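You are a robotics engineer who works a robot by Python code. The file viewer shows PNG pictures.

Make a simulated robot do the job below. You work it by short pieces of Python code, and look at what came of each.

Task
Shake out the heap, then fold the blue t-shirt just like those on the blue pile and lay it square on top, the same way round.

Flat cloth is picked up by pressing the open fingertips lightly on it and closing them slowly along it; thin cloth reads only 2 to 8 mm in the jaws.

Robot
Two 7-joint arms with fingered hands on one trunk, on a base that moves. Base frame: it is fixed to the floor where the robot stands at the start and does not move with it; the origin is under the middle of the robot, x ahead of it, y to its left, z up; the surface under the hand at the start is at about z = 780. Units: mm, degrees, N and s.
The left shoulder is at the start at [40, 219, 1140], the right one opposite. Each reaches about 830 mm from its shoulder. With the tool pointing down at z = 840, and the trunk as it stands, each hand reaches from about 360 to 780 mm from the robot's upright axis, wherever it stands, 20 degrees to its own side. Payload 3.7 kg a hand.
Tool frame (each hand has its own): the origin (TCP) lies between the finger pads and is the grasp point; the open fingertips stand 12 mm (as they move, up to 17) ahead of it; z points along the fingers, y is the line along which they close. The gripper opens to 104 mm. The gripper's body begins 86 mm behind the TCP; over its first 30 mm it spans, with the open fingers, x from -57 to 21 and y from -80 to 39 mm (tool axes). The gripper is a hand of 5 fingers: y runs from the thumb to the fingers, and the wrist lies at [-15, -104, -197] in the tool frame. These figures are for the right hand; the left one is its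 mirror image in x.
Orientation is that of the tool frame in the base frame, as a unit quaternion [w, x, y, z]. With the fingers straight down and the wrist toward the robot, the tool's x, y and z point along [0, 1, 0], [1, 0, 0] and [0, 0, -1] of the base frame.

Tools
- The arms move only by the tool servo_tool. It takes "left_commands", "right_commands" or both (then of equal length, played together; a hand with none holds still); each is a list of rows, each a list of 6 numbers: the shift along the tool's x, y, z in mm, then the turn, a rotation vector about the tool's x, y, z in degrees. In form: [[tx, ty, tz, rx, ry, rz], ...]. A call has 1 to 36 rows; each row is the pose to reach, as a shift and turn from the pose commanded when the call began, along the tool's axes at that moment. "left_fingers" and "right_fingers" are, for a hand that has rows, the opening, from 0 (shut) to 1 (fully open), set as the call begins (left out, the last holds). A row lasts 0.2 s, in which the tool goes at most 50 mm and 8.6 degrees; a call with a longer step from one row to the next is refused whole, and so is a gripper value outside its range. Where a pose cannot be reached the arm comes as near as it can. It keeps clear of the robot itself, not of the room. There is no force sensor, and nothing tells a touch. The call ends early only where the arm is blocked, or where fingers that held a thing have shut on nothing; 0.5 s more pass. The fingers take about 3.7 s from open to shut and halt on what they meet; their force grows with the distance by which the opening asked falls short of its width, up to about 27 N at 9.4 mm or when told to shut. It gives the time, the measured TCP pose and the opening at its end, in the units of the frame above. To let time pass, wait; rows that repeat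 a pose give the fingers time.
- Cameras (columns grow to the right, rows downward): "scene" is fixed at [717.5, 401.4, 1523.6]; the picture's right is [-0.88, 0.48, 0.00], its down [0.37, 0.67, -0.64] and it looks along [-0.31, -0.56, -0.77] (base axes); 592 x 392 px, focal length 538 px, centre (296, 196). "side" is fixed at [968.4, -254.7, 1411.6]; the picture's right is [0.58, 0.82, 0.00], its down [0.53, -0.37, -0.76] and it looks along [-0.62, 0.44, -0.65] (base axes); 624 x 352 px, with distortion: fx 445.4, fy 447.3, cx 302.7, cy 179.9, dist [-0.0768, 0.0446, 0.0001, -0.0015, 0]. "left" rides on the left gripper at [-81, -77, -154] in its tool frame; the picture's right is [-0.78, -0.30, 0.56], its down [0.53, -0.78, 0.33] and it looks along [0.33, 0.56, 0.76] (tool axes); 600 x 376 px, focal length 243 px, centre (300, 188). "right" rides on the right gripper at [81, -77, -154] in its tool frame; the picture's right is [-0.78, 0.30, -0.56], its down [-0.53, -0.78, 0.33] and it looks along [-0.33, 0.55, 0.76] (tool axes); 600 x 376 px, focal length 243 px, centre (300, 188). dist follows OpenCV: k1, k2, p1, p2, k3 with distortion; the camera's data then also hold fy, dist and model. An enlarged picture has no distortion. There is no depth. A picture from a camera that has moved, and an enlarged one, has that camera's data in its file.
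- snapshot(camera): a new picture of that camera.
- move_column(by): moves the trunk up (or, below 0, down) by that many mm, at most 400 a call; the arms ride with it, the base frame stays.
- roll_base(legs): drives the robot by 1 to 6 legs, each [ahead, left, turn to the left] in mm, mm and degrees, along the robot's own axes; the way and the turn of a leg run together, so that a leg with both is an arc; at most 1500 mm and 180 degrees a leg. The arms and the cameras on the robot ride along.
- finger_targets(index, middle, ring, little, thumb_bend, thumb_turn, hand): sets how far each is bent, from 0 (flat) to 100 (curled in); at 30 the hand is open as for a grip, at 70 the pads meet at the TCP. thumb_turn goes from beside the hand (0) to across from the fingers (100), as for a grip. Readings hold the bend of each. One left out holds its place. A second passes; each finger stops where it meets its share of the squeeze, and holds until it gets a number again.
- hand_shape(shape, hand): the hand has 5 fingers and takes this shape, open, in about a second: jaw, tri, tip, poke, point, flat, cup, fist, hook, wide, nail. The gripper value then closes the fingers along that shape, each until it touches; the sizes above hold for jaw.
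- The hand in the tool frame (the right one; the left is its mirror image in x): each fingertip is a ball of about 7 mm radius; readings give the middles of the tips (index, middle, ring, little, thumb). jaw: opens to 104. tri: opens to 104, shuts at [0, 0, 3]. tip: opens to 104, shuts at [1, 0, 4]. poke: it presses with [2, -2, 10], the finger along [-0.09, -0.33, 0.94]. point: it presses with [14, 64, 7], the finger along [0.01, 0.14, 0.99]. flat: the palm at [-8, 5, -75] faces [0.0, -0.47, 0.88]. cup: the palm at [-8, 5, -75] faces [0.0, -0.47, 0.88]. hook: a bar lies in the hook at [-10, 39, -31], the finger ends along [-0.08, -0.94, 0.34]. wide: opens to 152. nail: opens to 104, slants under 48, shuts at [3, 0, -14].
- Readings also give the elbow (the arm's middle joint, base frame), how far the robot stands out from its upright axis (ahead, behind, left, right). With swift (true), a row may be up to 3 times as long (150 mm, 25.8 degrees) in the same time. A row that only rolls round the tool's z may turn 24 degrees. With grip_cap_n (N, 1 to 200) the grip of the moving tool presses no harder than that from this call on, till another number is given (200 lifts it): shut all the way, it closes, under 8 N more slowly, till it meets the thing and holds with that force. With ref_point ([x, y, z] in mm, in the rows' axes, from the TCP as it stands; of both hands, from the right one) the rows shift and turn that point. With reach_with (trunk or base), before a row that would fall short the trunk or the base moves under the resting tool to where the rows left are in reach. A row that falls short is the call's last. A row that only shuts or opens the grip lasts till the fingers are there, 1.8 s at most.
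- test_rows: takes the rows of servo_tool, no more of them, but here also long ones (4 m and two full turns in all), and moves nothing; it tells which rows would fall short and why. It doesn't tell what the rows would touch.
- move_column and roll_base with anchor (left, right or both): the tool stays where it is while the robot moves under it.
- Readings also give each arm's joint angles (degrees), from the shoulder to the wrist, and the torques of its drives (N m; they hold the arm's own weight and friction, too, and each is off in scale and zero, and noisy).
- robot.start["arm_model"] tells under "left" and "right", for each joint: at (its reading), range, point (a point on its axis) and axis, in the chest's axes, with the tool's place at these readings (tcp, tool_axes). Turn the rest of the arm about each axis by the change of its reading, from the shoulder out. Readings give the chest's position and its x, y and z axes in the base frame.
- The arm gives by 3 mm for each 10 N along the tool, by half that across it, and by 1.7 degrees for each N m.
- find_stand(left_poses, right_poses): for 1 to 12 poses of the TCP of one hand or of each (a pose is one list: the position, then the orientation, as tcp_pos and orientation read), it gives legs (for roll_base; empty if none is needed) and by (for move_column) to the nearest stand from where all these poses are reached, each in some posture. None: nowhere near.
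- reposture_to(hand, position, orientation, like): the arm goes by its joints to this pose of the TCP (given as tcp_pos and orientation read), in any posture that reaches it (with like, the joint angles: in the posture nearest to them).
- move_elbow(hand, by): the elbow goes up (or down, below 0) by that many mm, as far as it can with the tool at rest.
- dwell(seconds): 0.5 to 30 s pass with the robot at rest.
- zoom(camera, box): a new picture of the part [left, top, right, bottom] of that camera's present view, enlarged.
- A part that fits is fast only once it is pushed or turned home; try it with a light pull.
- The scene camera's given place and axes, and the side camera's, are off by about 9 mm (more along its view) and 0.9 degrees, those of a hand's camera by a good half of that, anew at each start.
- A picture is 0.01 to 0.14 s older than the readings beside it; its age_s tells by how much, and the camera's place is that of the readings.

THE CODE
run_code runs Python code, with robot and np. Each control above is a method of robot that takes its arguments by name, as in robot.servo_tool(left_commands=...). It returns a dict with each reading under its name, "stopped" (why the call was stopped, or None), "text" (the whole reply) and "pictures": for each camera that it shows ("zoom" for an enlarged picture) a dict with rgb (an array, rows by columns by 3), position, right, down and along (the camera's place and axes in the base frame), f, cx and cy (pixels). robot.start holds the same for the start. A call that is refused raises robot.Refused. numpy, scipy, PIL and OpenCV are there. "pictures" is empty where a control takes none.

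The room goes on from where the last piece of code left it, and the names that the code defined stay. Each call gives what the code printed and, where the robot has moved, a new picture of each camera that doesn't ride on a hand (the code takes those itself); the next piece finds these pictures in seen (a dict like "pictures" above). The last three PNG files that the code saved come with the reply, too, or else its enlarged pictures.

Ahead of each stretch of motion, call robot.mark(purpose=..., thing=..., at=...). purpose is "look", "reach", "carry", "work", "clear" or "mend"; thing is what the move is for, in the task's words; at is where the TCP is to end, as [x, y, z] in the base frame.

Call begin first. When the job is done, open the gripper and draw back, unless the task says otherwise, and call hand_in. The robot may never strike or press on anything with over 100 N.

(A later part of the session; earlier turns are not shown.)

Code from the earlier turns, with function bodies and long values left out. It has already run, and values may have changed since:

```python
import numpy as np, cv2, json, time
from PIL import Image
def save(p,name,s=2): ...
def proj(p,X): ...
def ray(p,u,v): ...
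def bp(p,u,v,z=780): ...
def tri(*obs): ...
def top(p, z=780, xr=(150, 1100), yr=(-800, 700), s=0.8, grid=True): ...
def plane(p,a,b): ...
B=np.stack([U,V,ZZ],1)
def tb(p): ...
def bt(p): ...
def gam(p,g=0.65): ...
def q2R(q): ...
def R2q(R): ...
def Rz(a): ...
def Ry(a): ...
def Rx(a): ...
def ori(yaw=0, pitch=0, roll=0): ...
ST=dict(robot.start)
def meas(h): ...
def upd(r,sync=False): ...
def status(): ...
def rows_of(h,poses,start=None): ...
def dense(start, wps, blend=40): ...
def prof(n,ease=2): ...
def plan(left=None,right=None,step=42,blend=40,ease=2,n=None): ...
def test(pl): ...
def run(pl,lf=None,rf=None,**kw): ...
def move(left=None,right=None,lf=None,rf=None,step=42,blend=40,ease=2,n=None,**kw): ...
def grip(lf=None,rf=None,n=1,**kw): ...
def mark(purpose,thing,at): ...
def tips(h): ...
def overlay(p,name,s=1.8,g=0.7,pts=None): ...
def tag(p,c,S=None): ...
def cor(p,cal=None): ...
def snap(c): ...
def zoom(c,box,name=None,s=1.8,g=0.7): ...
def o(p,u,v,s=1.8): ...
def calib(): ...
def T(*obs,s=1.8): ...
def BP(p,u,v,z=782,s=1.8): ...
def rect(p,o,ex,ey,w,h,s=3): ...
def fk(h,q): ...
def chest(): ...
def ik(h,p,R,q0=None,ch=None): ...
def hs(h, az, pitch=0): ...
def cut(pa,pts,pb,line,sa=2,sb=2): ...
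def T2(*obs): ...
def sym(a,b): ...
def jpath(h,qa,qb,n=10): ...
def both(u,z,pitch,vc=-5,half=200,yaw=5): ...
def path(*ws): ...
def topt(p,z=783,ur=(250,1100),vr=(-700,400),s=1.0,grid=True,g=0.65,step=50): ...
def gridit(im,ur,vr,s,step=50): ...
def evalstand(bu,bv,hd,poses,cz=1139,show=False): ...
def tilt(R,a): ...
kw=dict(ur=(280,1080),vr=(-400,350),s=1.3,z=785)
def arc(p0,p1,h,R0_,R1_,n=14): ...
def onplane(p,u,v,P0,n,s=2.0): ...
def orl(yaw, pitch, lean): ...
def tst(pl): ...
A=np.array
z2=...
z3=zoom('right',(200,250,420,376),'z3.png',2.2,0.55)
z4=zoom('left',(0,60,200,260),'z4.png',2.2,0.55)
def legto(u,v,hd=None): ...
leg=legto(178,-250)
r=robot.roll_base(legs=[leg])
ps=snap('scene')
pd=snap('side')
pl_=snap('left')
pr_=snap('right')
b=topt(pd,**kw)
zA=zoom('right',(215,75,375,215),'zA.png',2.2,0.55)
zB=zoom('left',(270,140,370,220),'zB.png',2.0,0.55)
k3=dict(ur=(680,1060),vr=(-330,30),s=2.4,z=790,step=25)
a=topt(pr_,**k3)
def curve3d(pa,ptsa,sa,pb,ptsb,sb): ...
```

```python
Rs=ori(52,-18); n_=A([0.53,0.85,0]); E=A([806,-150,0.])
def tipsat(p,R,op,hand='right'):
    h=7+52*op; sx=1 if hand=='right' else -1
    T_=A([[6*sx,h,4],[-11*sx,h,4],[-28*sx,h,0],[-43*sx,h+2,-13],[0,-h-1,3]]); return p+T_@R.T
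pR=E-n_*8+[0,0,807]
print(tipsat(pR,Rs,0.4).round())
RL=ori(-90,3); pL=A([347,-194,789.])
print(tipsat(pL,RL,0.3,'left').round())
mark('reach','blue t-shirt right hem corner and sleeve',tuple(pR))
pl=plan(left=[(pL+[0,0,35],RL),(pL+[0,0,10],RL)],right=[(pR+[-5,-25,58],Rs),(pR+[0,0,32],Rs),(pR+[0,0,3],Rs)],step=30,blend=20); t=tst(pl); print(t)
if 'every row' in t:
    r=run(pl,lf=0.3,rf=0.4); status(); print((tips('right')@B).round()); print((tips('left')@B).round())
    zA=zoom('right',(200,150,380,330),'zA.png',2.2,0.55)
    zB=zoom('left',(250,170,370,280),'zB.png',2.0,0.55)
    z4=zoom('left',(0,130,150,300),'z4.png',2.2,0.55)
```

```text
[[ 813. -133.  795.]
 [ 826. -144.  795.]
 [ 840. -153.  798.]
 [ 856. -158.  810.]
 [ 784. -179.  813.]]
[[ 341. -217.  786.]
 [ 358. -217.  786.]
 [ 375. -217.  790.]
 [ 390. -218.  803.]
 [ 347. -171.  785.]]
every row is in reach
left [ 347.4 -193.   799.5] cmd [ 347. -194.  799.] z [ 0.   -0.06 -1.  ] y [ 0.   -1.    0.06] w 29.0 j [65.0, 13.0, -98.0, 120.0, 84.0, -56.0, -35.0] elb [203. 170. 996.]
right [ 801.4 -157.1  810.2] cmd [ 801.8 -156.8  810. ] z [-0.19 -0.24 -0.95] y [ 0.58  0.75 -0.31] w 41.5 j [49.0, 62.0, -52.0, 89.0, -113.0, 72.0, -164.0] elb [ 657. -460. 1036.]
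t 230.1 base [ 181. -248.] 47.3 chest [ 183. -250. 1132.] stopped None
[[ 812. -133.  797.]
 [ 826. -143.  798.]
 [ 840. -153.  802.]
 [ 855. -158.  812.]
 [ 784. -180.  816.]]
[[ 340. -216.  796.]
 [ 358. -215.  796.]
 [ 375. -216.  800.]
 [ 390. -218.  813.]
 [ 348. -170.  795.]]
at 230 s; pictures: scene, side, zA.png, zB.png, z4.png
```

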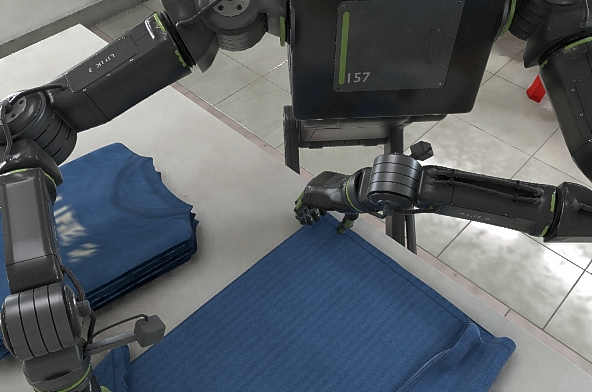

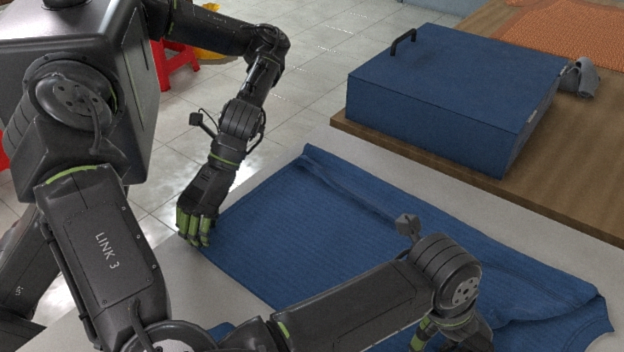

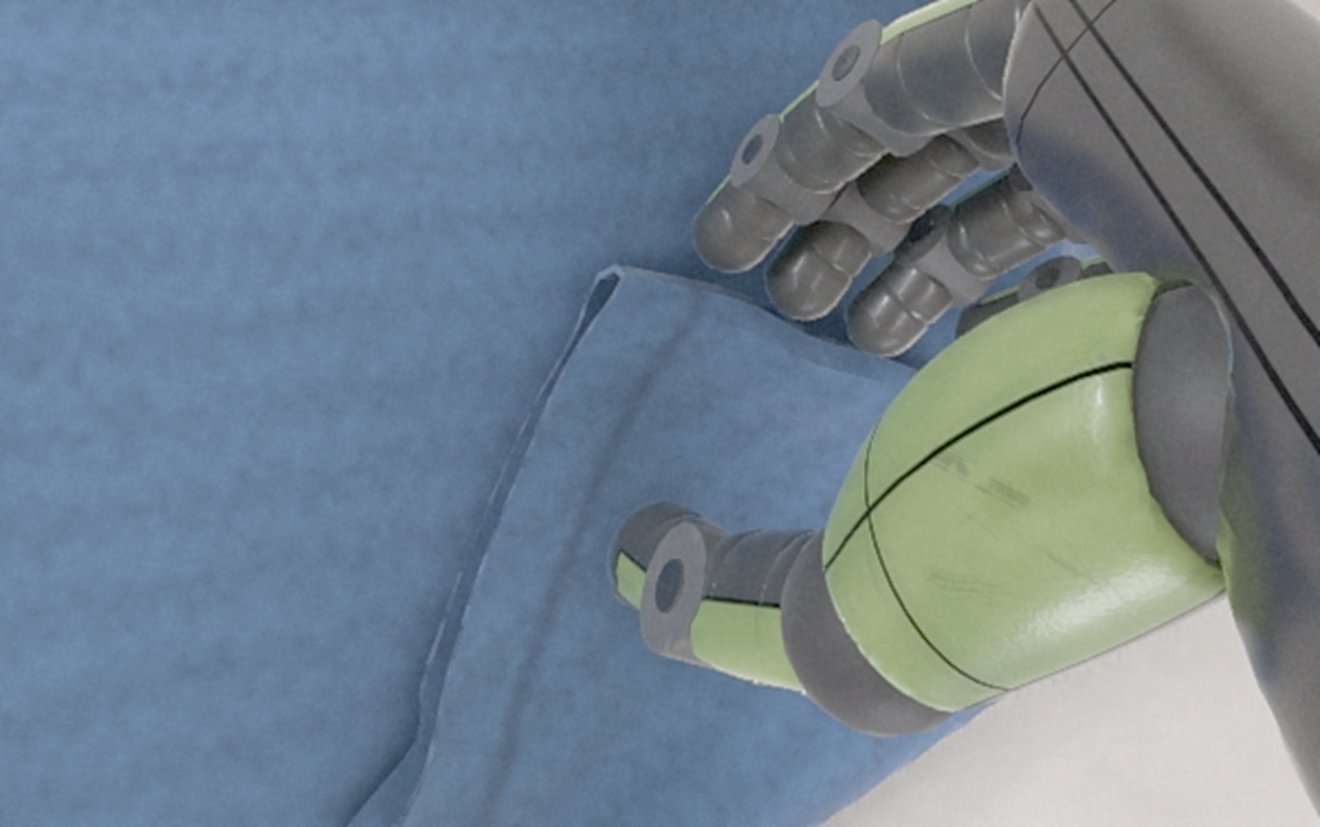

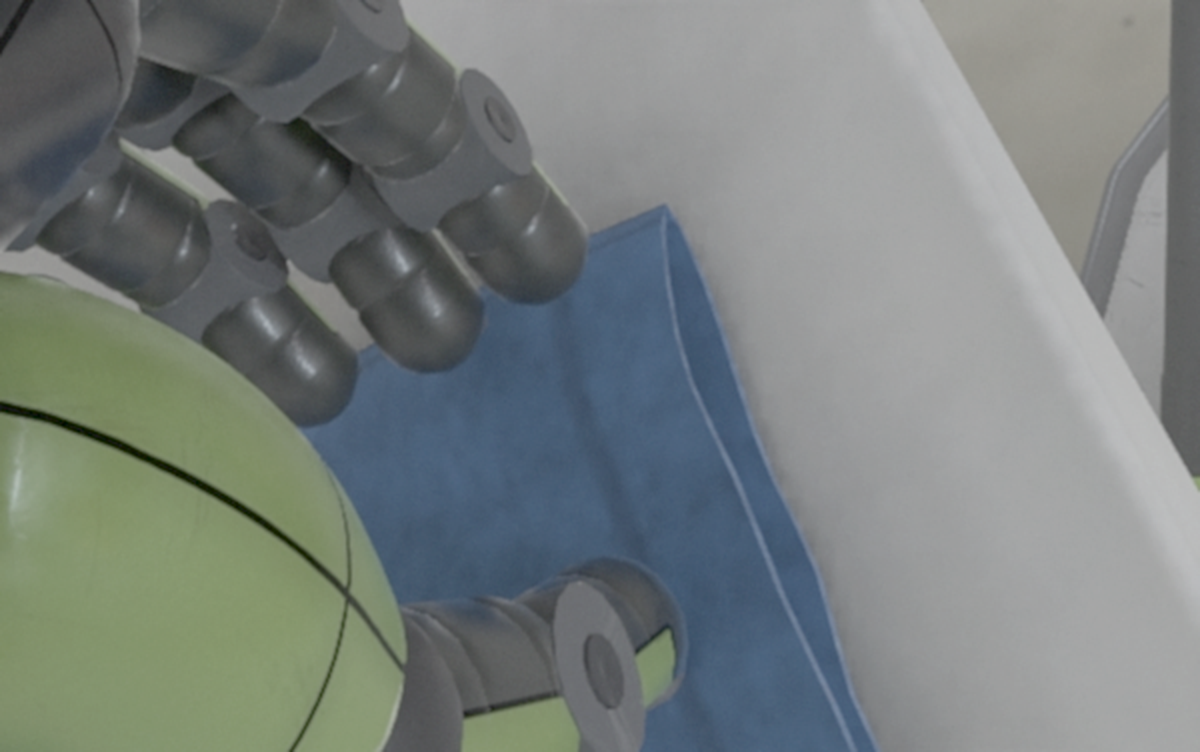

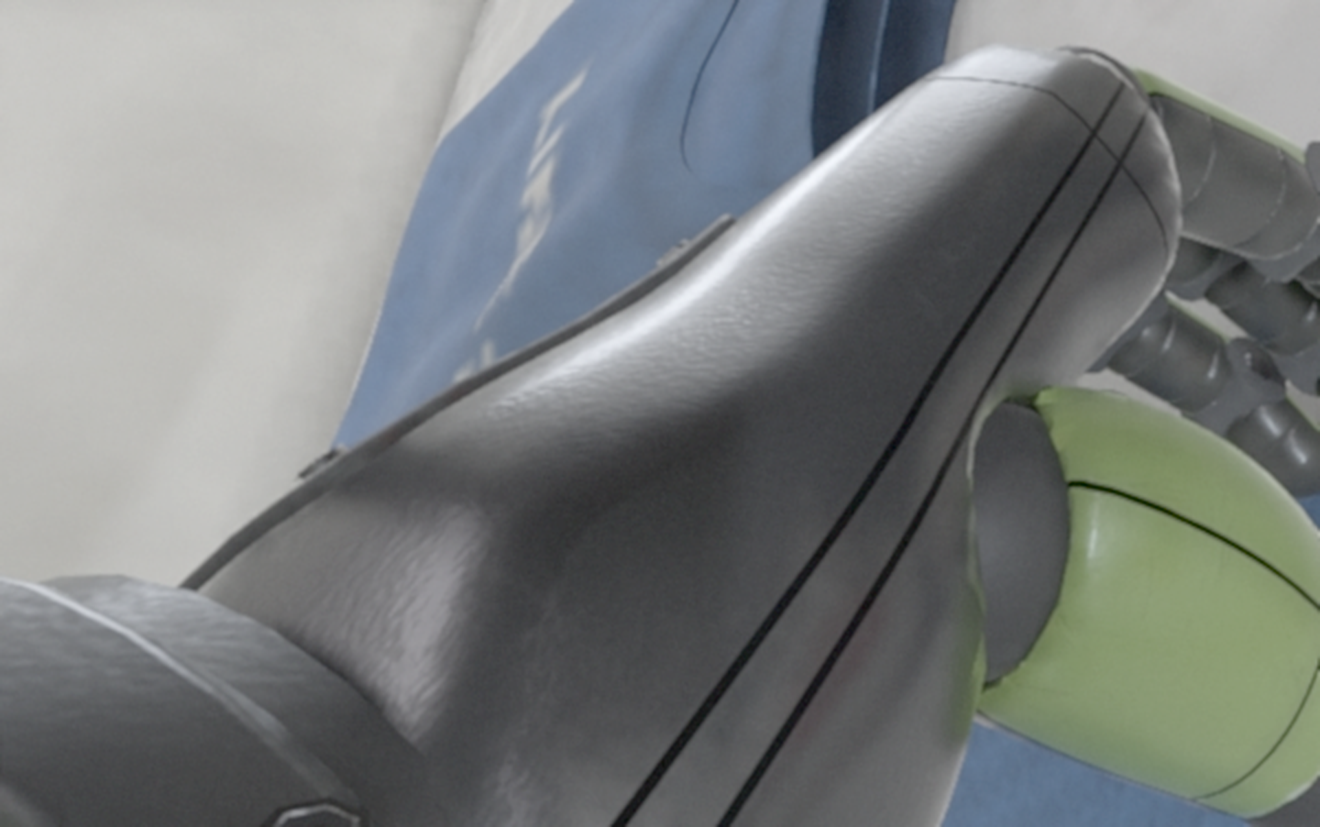

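```python
T2((zA,614,268,2.2),(z2,170,716,2.2))
for z in (788,792,796,800): print(z,BP(zA,614,268,z,2.2).round(1),BP(zA,705,290,z,2.2).round(1),BP(zA,850,348,z,2.2).round(1))
print(BP(zB,666,207,783,2.0),BP(zB,590,235,783,2.0),BP(zB,365,352,783,2.0),BP(zB,875,750,782,2.0))
zS=zoom('scene',(270,180,380,250),'zS.png',2.0,0.55)
zD=zoom('side',(400,300,500,352),'zD.png',2.0,0.55)
```

```text
[ 790.4 -137.5  795.5] [[-1.4, 1.1], [1.3, -0.1]]
788 [ 793.9 -137.5  788. ] [ 811.4 -143.9  788. ] [ 841.7 -159.5  788. ]
792 [ 792.4 -137.3  792. ] [ 809.5 -143.5  792. ] [ 839.1 -158.8  792. ]
796 [ 790.8 -137.1  796. ] [ 807.6 -143.2  796. ] [ 836.5 -158.2  796. ]
800 [ 789.2 -136.9  800. ] [ 805.6 -142.9  800. ] [ 833.9 -157.5  800. ]
[ 329.86941198 -218.20908785  783.        ] [ 340.80542595 -221.00096692  783.        ] [ 378.22622043 -225.46115081  783.        ] [ 331.45927858 -150.92717547  782.        ]
at 230 s; pictures: zS.png, zD.png
```

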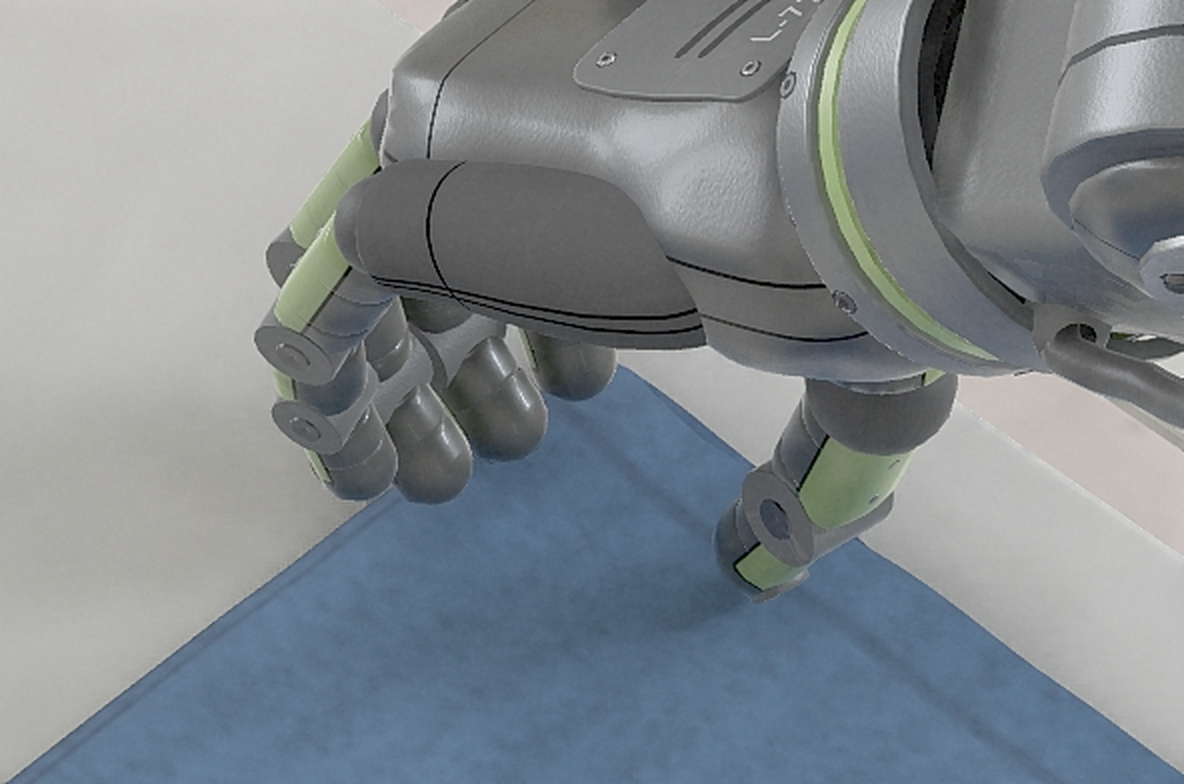

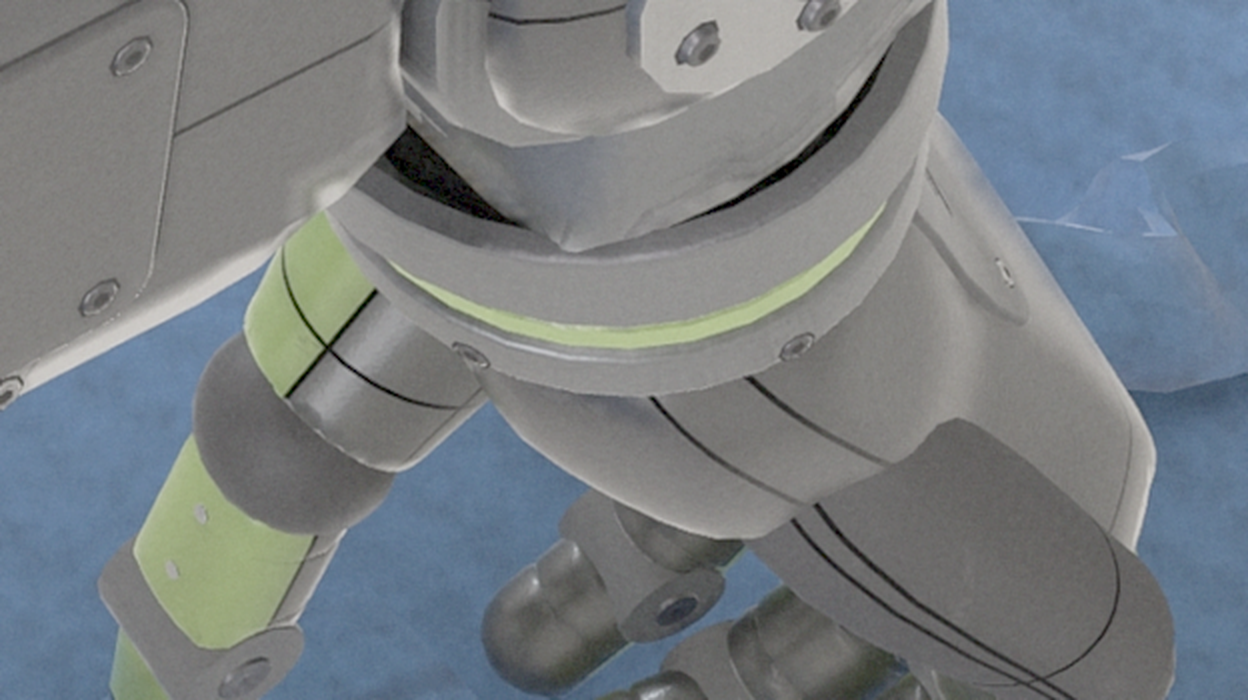

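```python
pL=A([347,-196,789.]); p1=A([800,-156,804.]); p2=p1-A([0.5,0.86,0])*17
pl={'left':[(pL+[0,0,4],RL),(pL,RL),(pL,RL),(pL,RL)],'right':[(p1,Rs),(p1*0.7+p2*0.3,Rs),(p1*0.3+p2*0.7,Rs),(p2,Rs)]}; t=tst(pl); print(t)
if 'every row' in t:
    r=run(pl); status(); print((tips('right')@B).round()); print((tips('left')@B).round())
    zA=zoom('right',(230,170,350,290),'zA.png',2.2,0.55)
    zB=zoom('left',(250,170,370,280),'zB.png',2.0,0.55)
```

```text
every row is in reach
left [ 347.8 -195.6  794.3] cmd [ 347. -196.  789.] z [ 0.01 -0.05 -1.  ] y [ 0.   -1.    0.05] w 31.5 j [64.0, 12.0, -98.0, 119.0, 82.0, -56.0, -35.0] elb [205. 167. 993.]
right [ 791.3 -171.   804.3] cmd [ 791.5 -170.6  804. ] z [-0.19 -0.24 -0.95] y [ 0.58  0.75 -0.31] w 41.5 j [46.0, 65.0, -52.0, 92.0, -112.0, 70.0, -163.0] elb [ 652. -477. 1040.]
t 231.2 base [ 181. -248.] 47.3 chest [ 182. -250. 1132.] stopped None
[[ 802. -147.  792.]
 [ 816. -157.  792.]
 [ 830. -167.  796.]
 [ 845. -172.  807.]
 [ 774. -194.  810.]]
[[ 341. -219.  791.]
 [ 358. -218.  791.]
 [ 375. -219.  795.]
 [ 391. -221.  808.]
 [ 347. -172.  790.]]
at 231 s; pictures: scene, side, zA.png, zB.png
```

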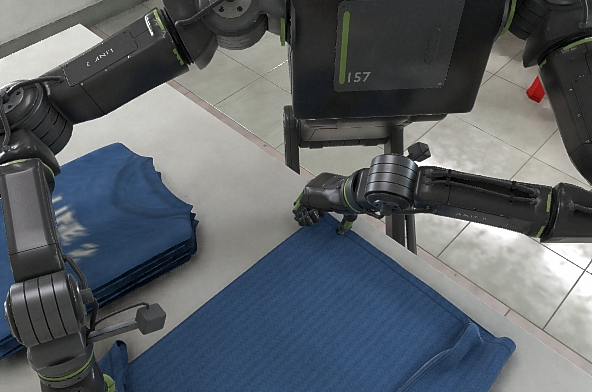

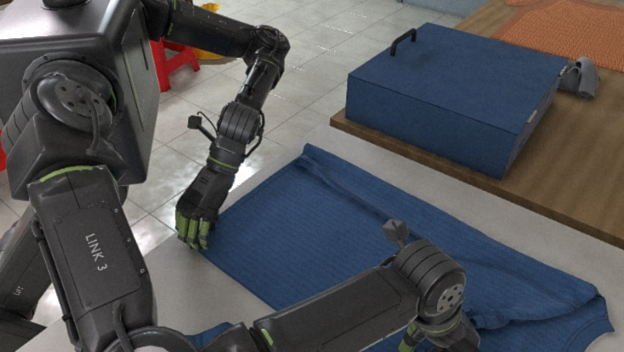

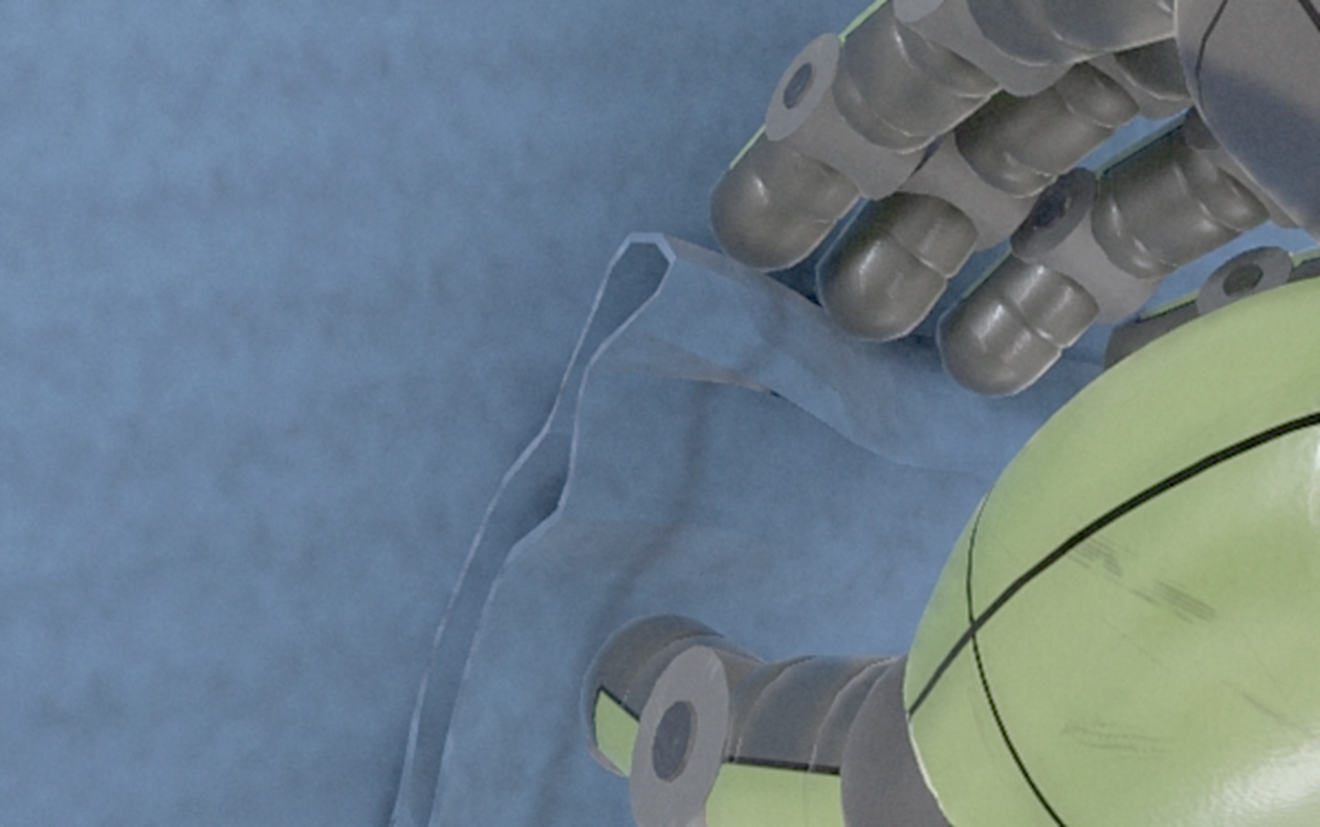

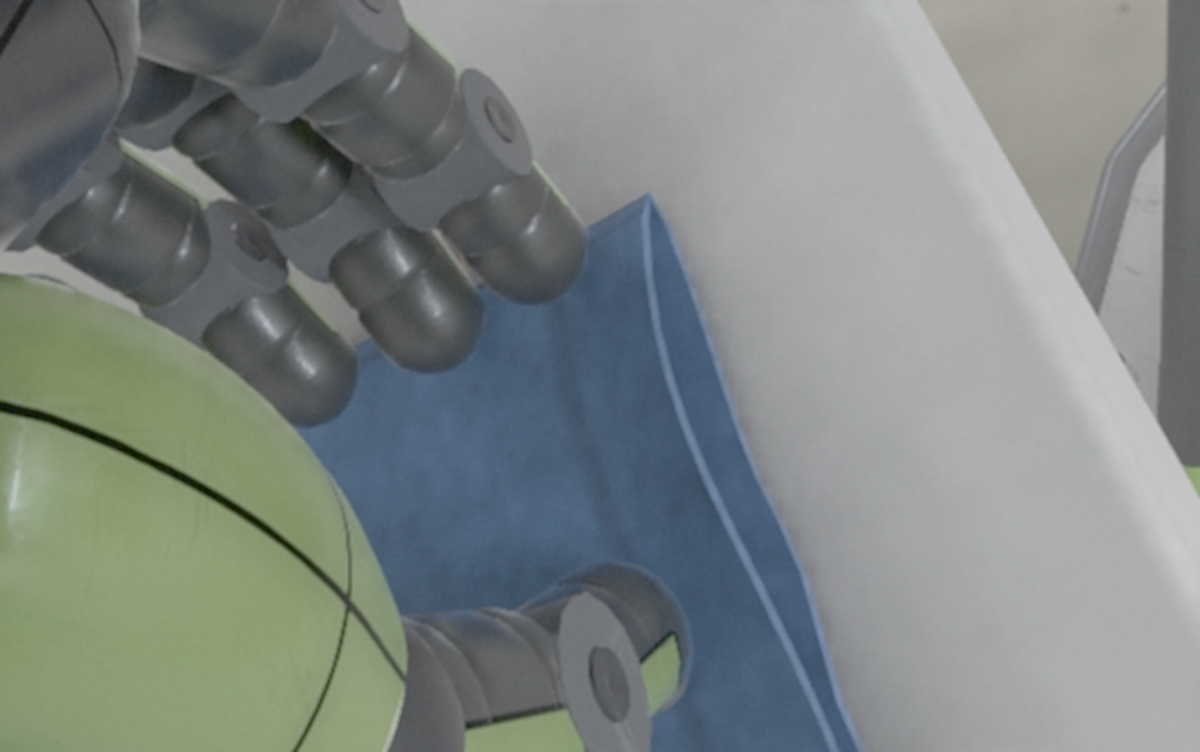

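```python
Rs2=ori(52,-2); pr2=A([802,-147,792.5])-Rs2@A([6,28,4.]); print(pr2, tipsat(pr2,Rs2,0.4).round())
pl=plan(left=[(A([347,-196,790.5]),RL)],right=[(pr2,Rs2)],n=3,ease=0); t=tst(pl); print(t)
if 'every row' in t:
    r=run(pl); print((tips('right')@B).round(), meas('right')[0].round(1))
    pl={'left':[(A([347,-196+13*min(1,(i+1)/5),790.5]),RL) for i in range(9)],'right':[(pr2,Rs2)]*9}
    r=run(pl,lf=0,rf=0); status(); print(np.round(ST['left_fingertips'],1)); print(np.round(ST['right_fingertips'],1))
    zA=zoom('right',(200,150,380,330),'zA.png',2.2,0.55)
    zB=zoom('left',(250,170,370,280),'zB.png',2.0,0.55)
    zS=zoom('scene',(270,180,380,250),'zS.png',2.0,0.55)
```

```text
[ 789.58598956 -172.63482426  797.47474922] [[ 802. -147.  793.]
 [ 815. -158.  793.]
 [ 829. -168.  797.]
 [ 842. -175.  809.]
 [ 772. -195.  795.]]
every row is in reach
[[ 802. -148.  793.]
 [ 815. -158.  794.]
 [ 829. -169.  798.]
 [ 842. -176.  809.]
 [ 772. -197.  796.]] [ 789.6 -173.5  798.2]
left [ 347.8 -183.6  794.2] cmd [ 347.  -183.   790.5] z [ 0.01 -0.06 -1.  ] y [-0.   -1.    0.06] w 0.0 j [64.0, 14.0, -98.0, 119.0, 85.0, -56.0, -38.0] elb [195. 175. 995.]
right [ 789.7 -173.2  798.3] cmd [ 789.6 -172.6  797.5] z [-0.02 -0.03 -1.  ] y [ 0.62  0.79 -0.04] w 0.0 j [35.0, 75.0, -50.0, 104.0, -122.0, 47.0, -152.0] elb [ 635. -527. 1060.]
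t 234.7 base [ 181. -248.] 47.3 chest [ 183. -250. 1132.] stopped None
[[ -6.6   1.2   4. ]
 [  8.    5.6   5.3]
 [ 28.1   0.4   0. ]
 [ 42.3   0.1 -11.7]
 [  0.5  -7.2   2.4]]
[[  6.7   5.3   5.3]
 [-10.8   3.5   4.4]
 [-28.2  -0.1  -0.2]
 [-43.3   2.2 -11.9]
 [ -1.4  -8.6   3.4]]
at 235 s; pictures: scene, side, zA.png, zB.png, zS.png
```

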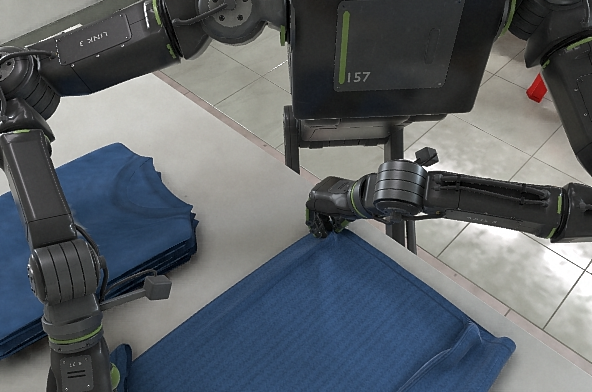

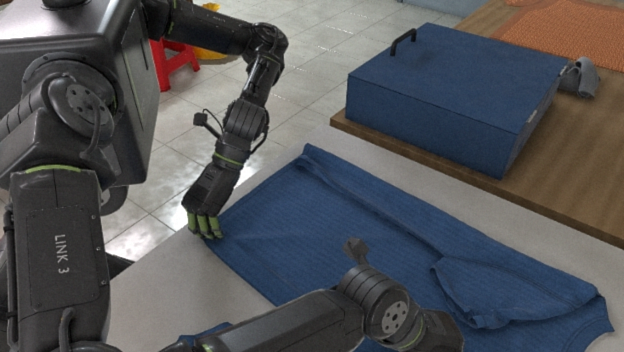

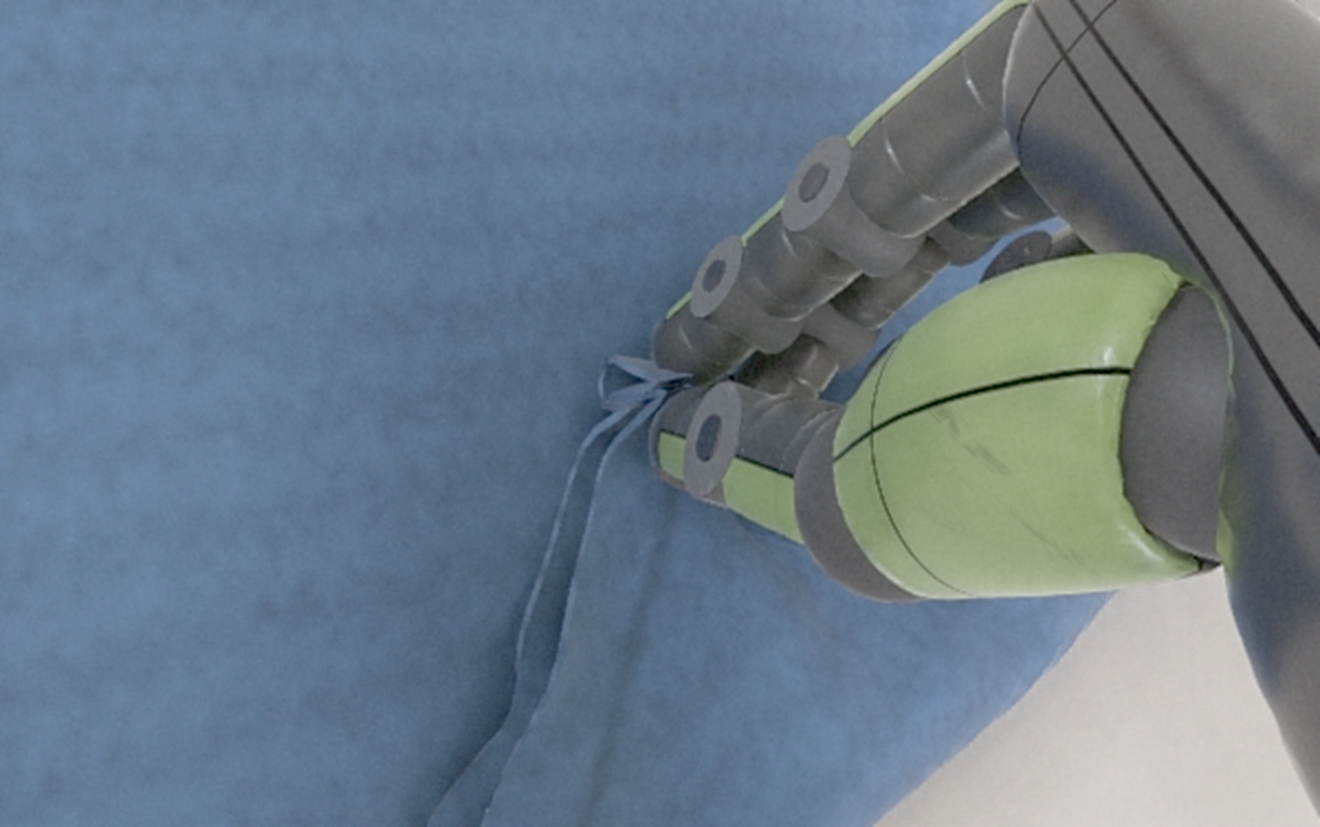

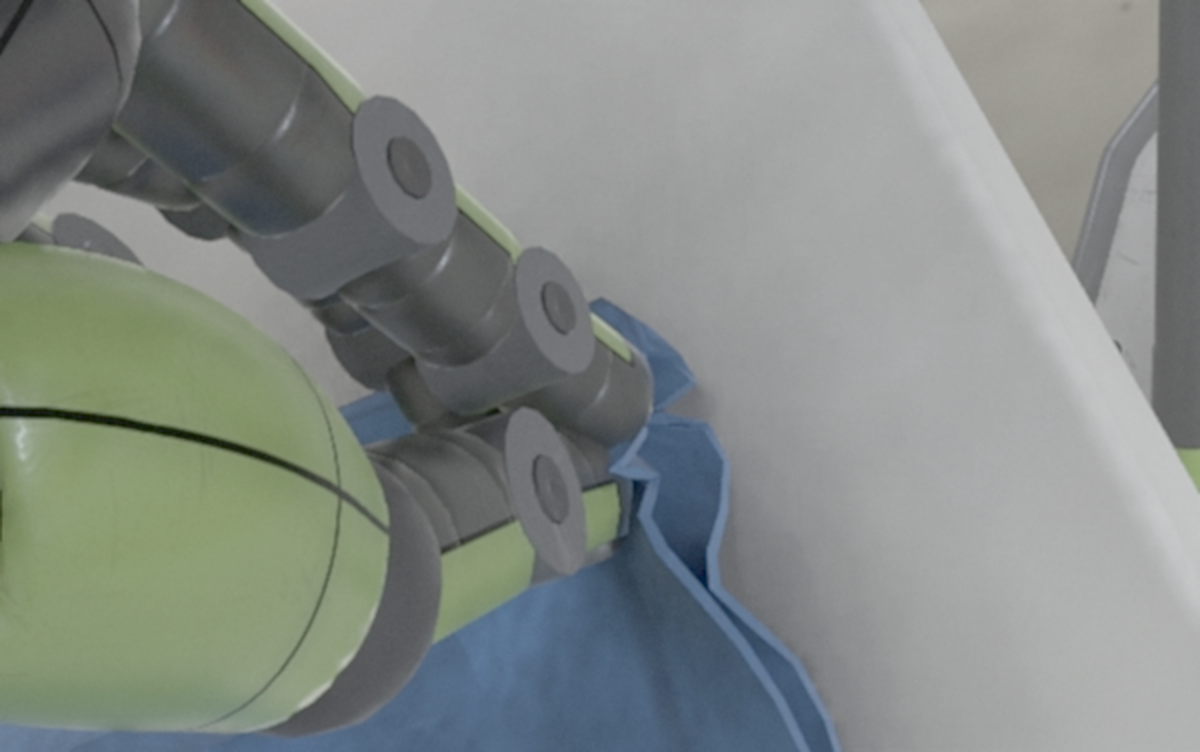

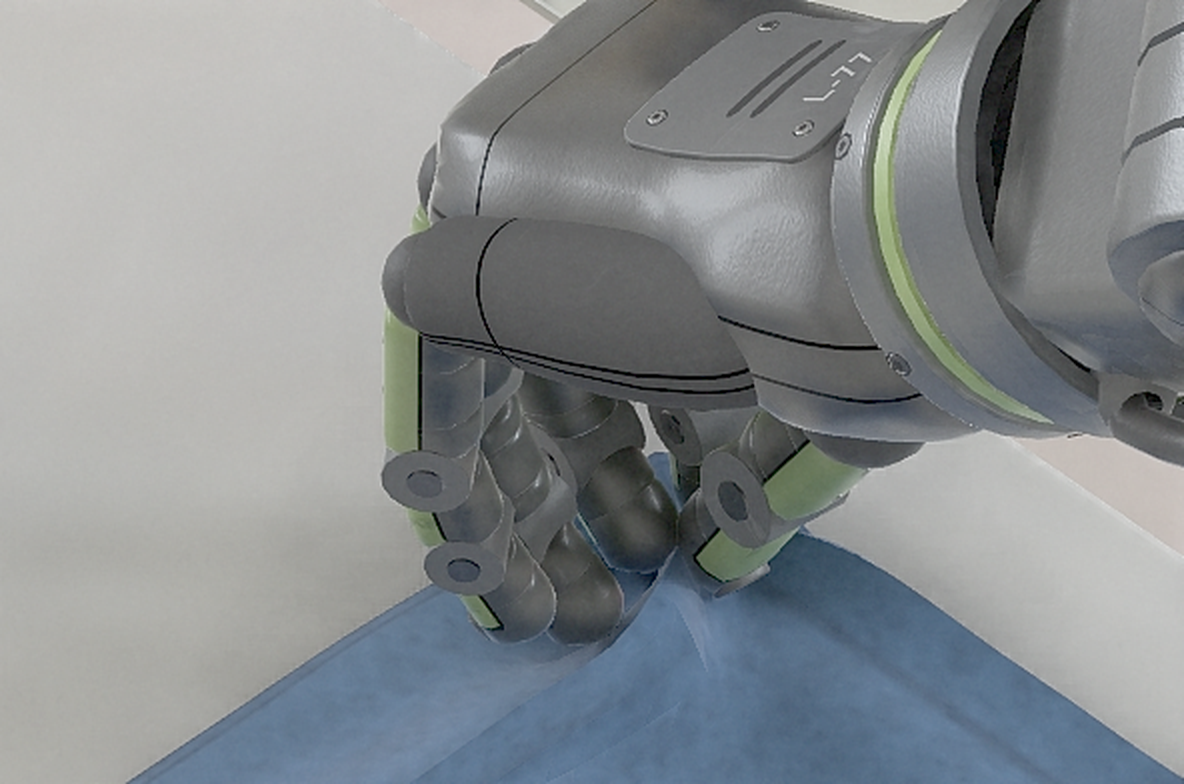

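```python
mark('work','blue t-shirt right side',(803,-140,840))
pl=plan(left=[(A([346,-172,826.]),ori(-90,10))],right=[(A([795,-165,825.]),Rs2),(A([805,-135,842.]),ori(48,0))],step=20,blend=15); t=tst(pl); print(t)
if 'every row' in t:
    r=run(pl); status(); print(np.round(ST['left_fingertips'],1)); print(np.round(ST['right_fingertips'],1))
    zA=zoom('right',(100,120,420,376),'zA.png',2.2,0.55)
    zB=zoom('left',(230,160,390,300),'zB.png',2.0,0.55)
    zS=zoom('scene',(230,170,390,290),'zS.png',2.0,0.55)
```

```text
every row is in reach
left [ 346.2 -171.8  826.8] cmd [ 346. -172.  826.] z [ 0.   -0.17 -0.98] y [-0.01 -0.98  0.17] w 0.0 j [64.0, 20.0, -92.0, 120.0, 95.0, -56.0, -46.0] elb [170. 190. 998.]
right [ 804.9 -135.3  842.7] cmd [ 805. -135.  842.] z [ 0. -0. -1.] y [0.67 0.74 0.  ] w 0.0 j [42.0, 70.0, -48.0, 103.0, -124.0, 57.0, -148.0] elb [ 646. -500. 1049.]
t 236.8 base [ 181. -248.] 47.3 chest [ 183. -250. 1132.] stopped None
[[ -6.6   1.2   4. ]
 [  8.    5.6   5.3]
 [ 28.1   0.4   0. ]
 [ 42.3   0.1 -11.7]
 [  1.3  -5.9   2.6]]
[[  6.5   5.4   5.3]
 [-12.    4.3   4.7]
 [-28.2  -0.1  -0.2]
 [-43.3   2.2 -11.9]
 [ -1.3  -5.8   3.1]]
at 237 s; pictures: scene, side, zA.png, zB.png, zS.png
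```

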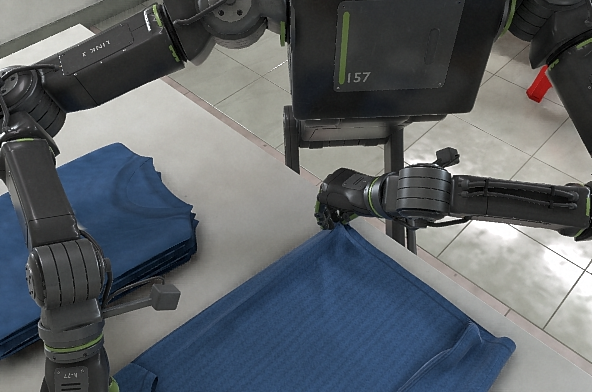

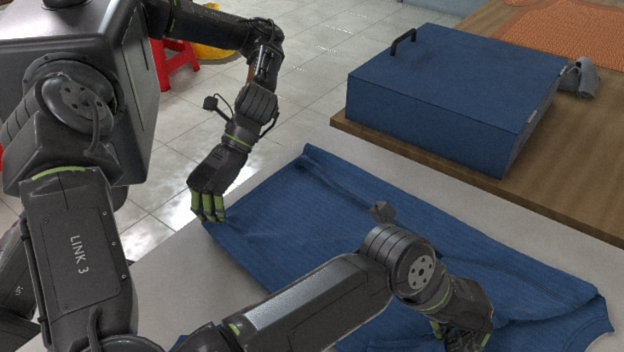

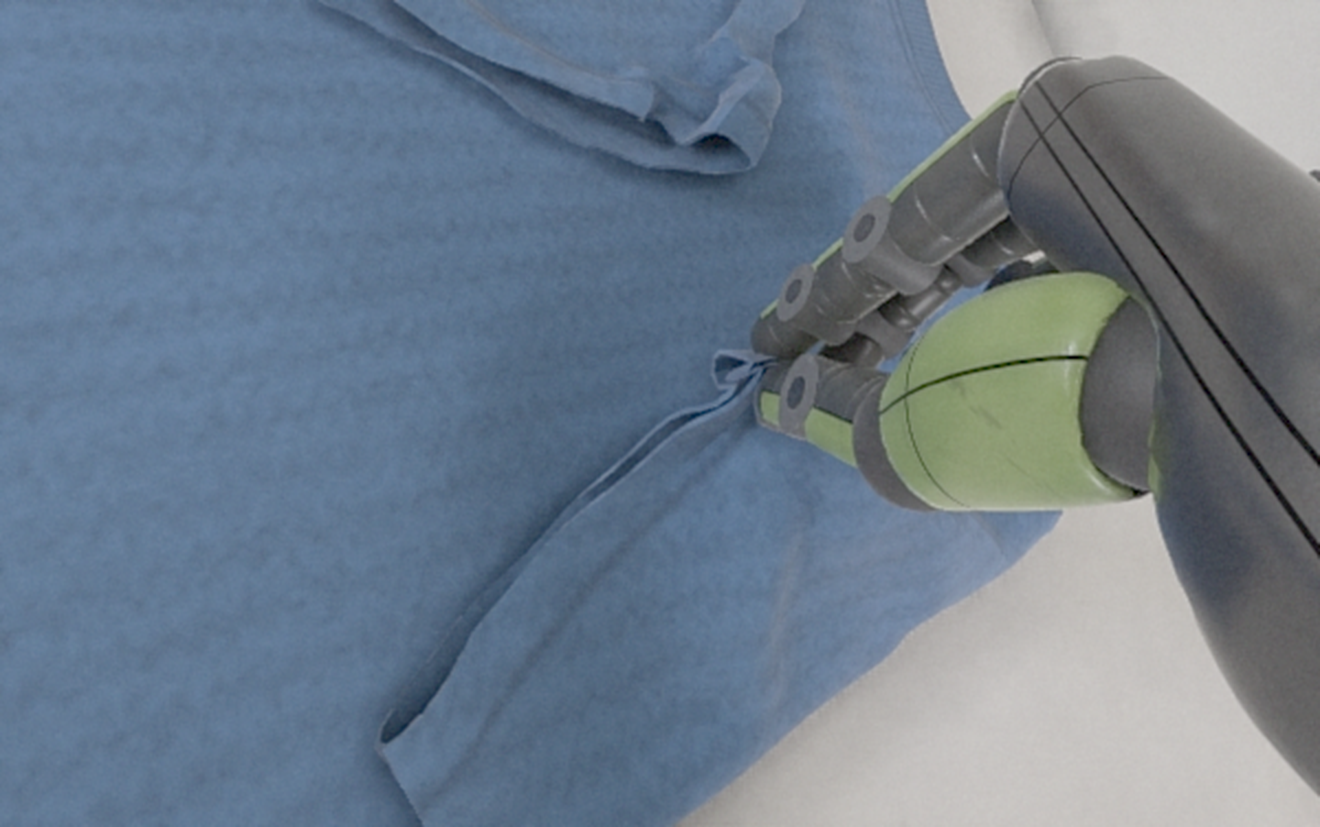

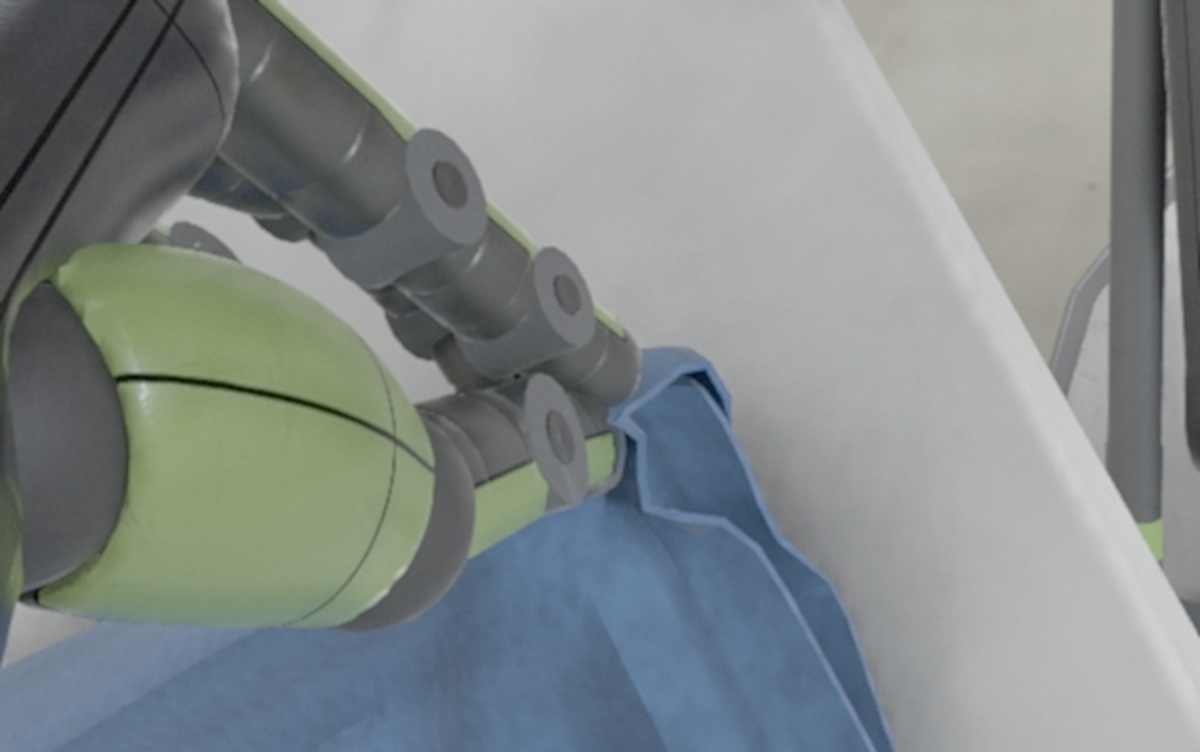

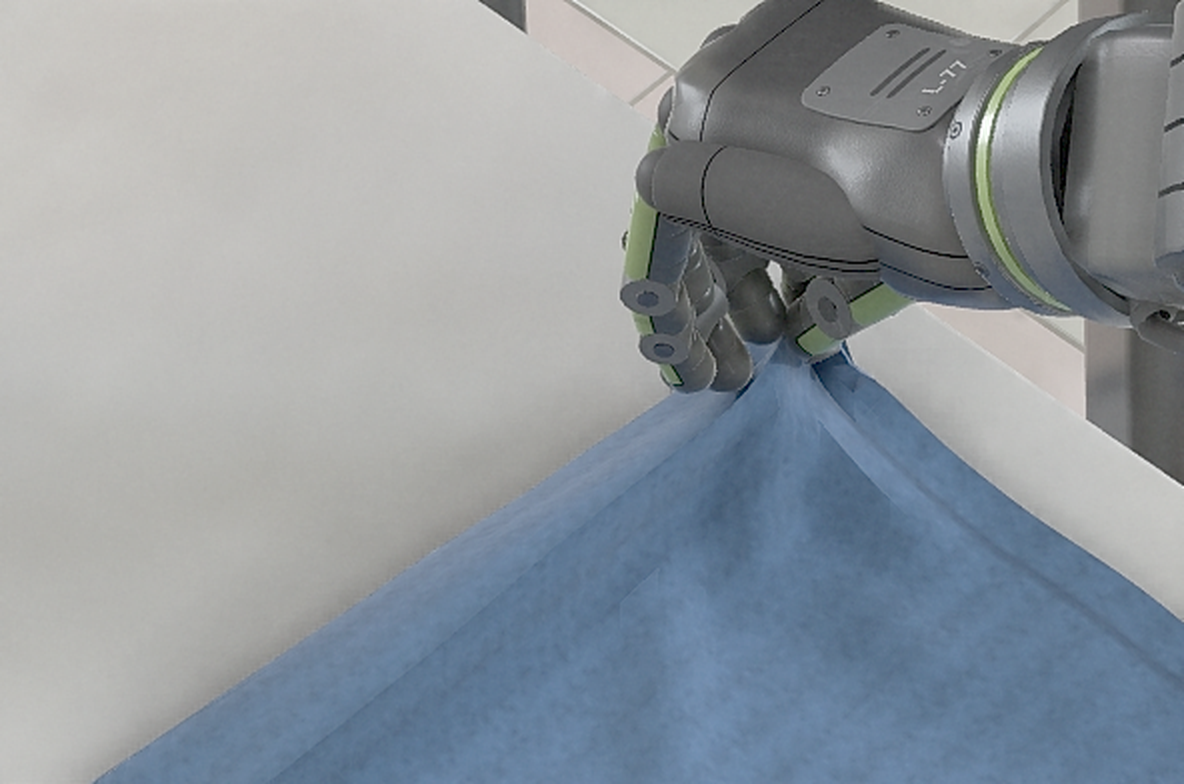

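```python
mark('work','blue t-shirt right side',(832,5,845))
L=[(A([345,-125,848.]),ori(-90,18)),(A([344,-55,828.]),ori(-90,30))]
Rr=[(A([820,-70,865.]),ori(43,0)),(A([833,2,846.]),ori(38,0))]
pl=plan(left=L,right=Rr,step=26,blend=40); t=tst(pl); print(t)
if 'every row' in t:
    r=run(pl); status(); print(np.round(ST['left_fingertips'],1)); print(np.round(ST['right_fingertips'],1))
    ps=snap('scene'); pd=snap('side'); pl_=snap('left'); pr_=snap('right')
    k2=dict(ur=(280,1080),vr=(-280,200),s=1.3,z=790)
    Image.fromarray(np.hstack([np.array(topt(p,**k2)) for p in (pr_,pd,ps)])).save('t.png')
    a=np.hstack([cv2.resize(gam(pl_,0.7),None,fx=1.5,fy=1.5),cv2.resize(gam(pr_,0.7),None,fx=1.5,fy=1.5)])
    Image.fromarray(a).save('h.png')
    zS=zoom('scene',(130,190,520,392),'zS.png',2.2,0.6)
```

```text
every row is in reach
left [345.1 -54.6 828.4] cmd [344. -55. 828.] z [ 0.   -0.5  -0.86] y [-0.   -0.86  0.5 ] w 0.0 j [54.0, 35.0, -79.0, 102.0, 127.0, -72.0, -87.0] elb [ 76. 206. 978.]
right [832.9   1.8 847. ] cmd [833.   2. 846.] z [ 0.  0. -1.] y [0.79 0.62 0.  ] w 0.0 j [58.0, 42.0, -52.0, 80.0, -138.0, 69.0, -141.0] elb [ 661. -350. 1010.]
t 239.8 base [ 181. -248.] 47.3 chest [ 183. -248. 1131.] stopped None
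[[ -6.6   1.2   4. ]
 [  8.    5.6   5.3]
 [ 28.1   0.4   0. ]
 [ 42.3   0.1 -11.7]
 [  1.3  -5.9   2.6]]
[[  6.5   5.4   5.3]
 [-12.    4.3   4.7]
 [-28.2  -0.1  -0.2]
 [-43.3   2.2 -11.9]
 [ -1.3  -5.8   3.1]]
at 240 s; pictures: scene, side, t.png, h.png, zS.png
```

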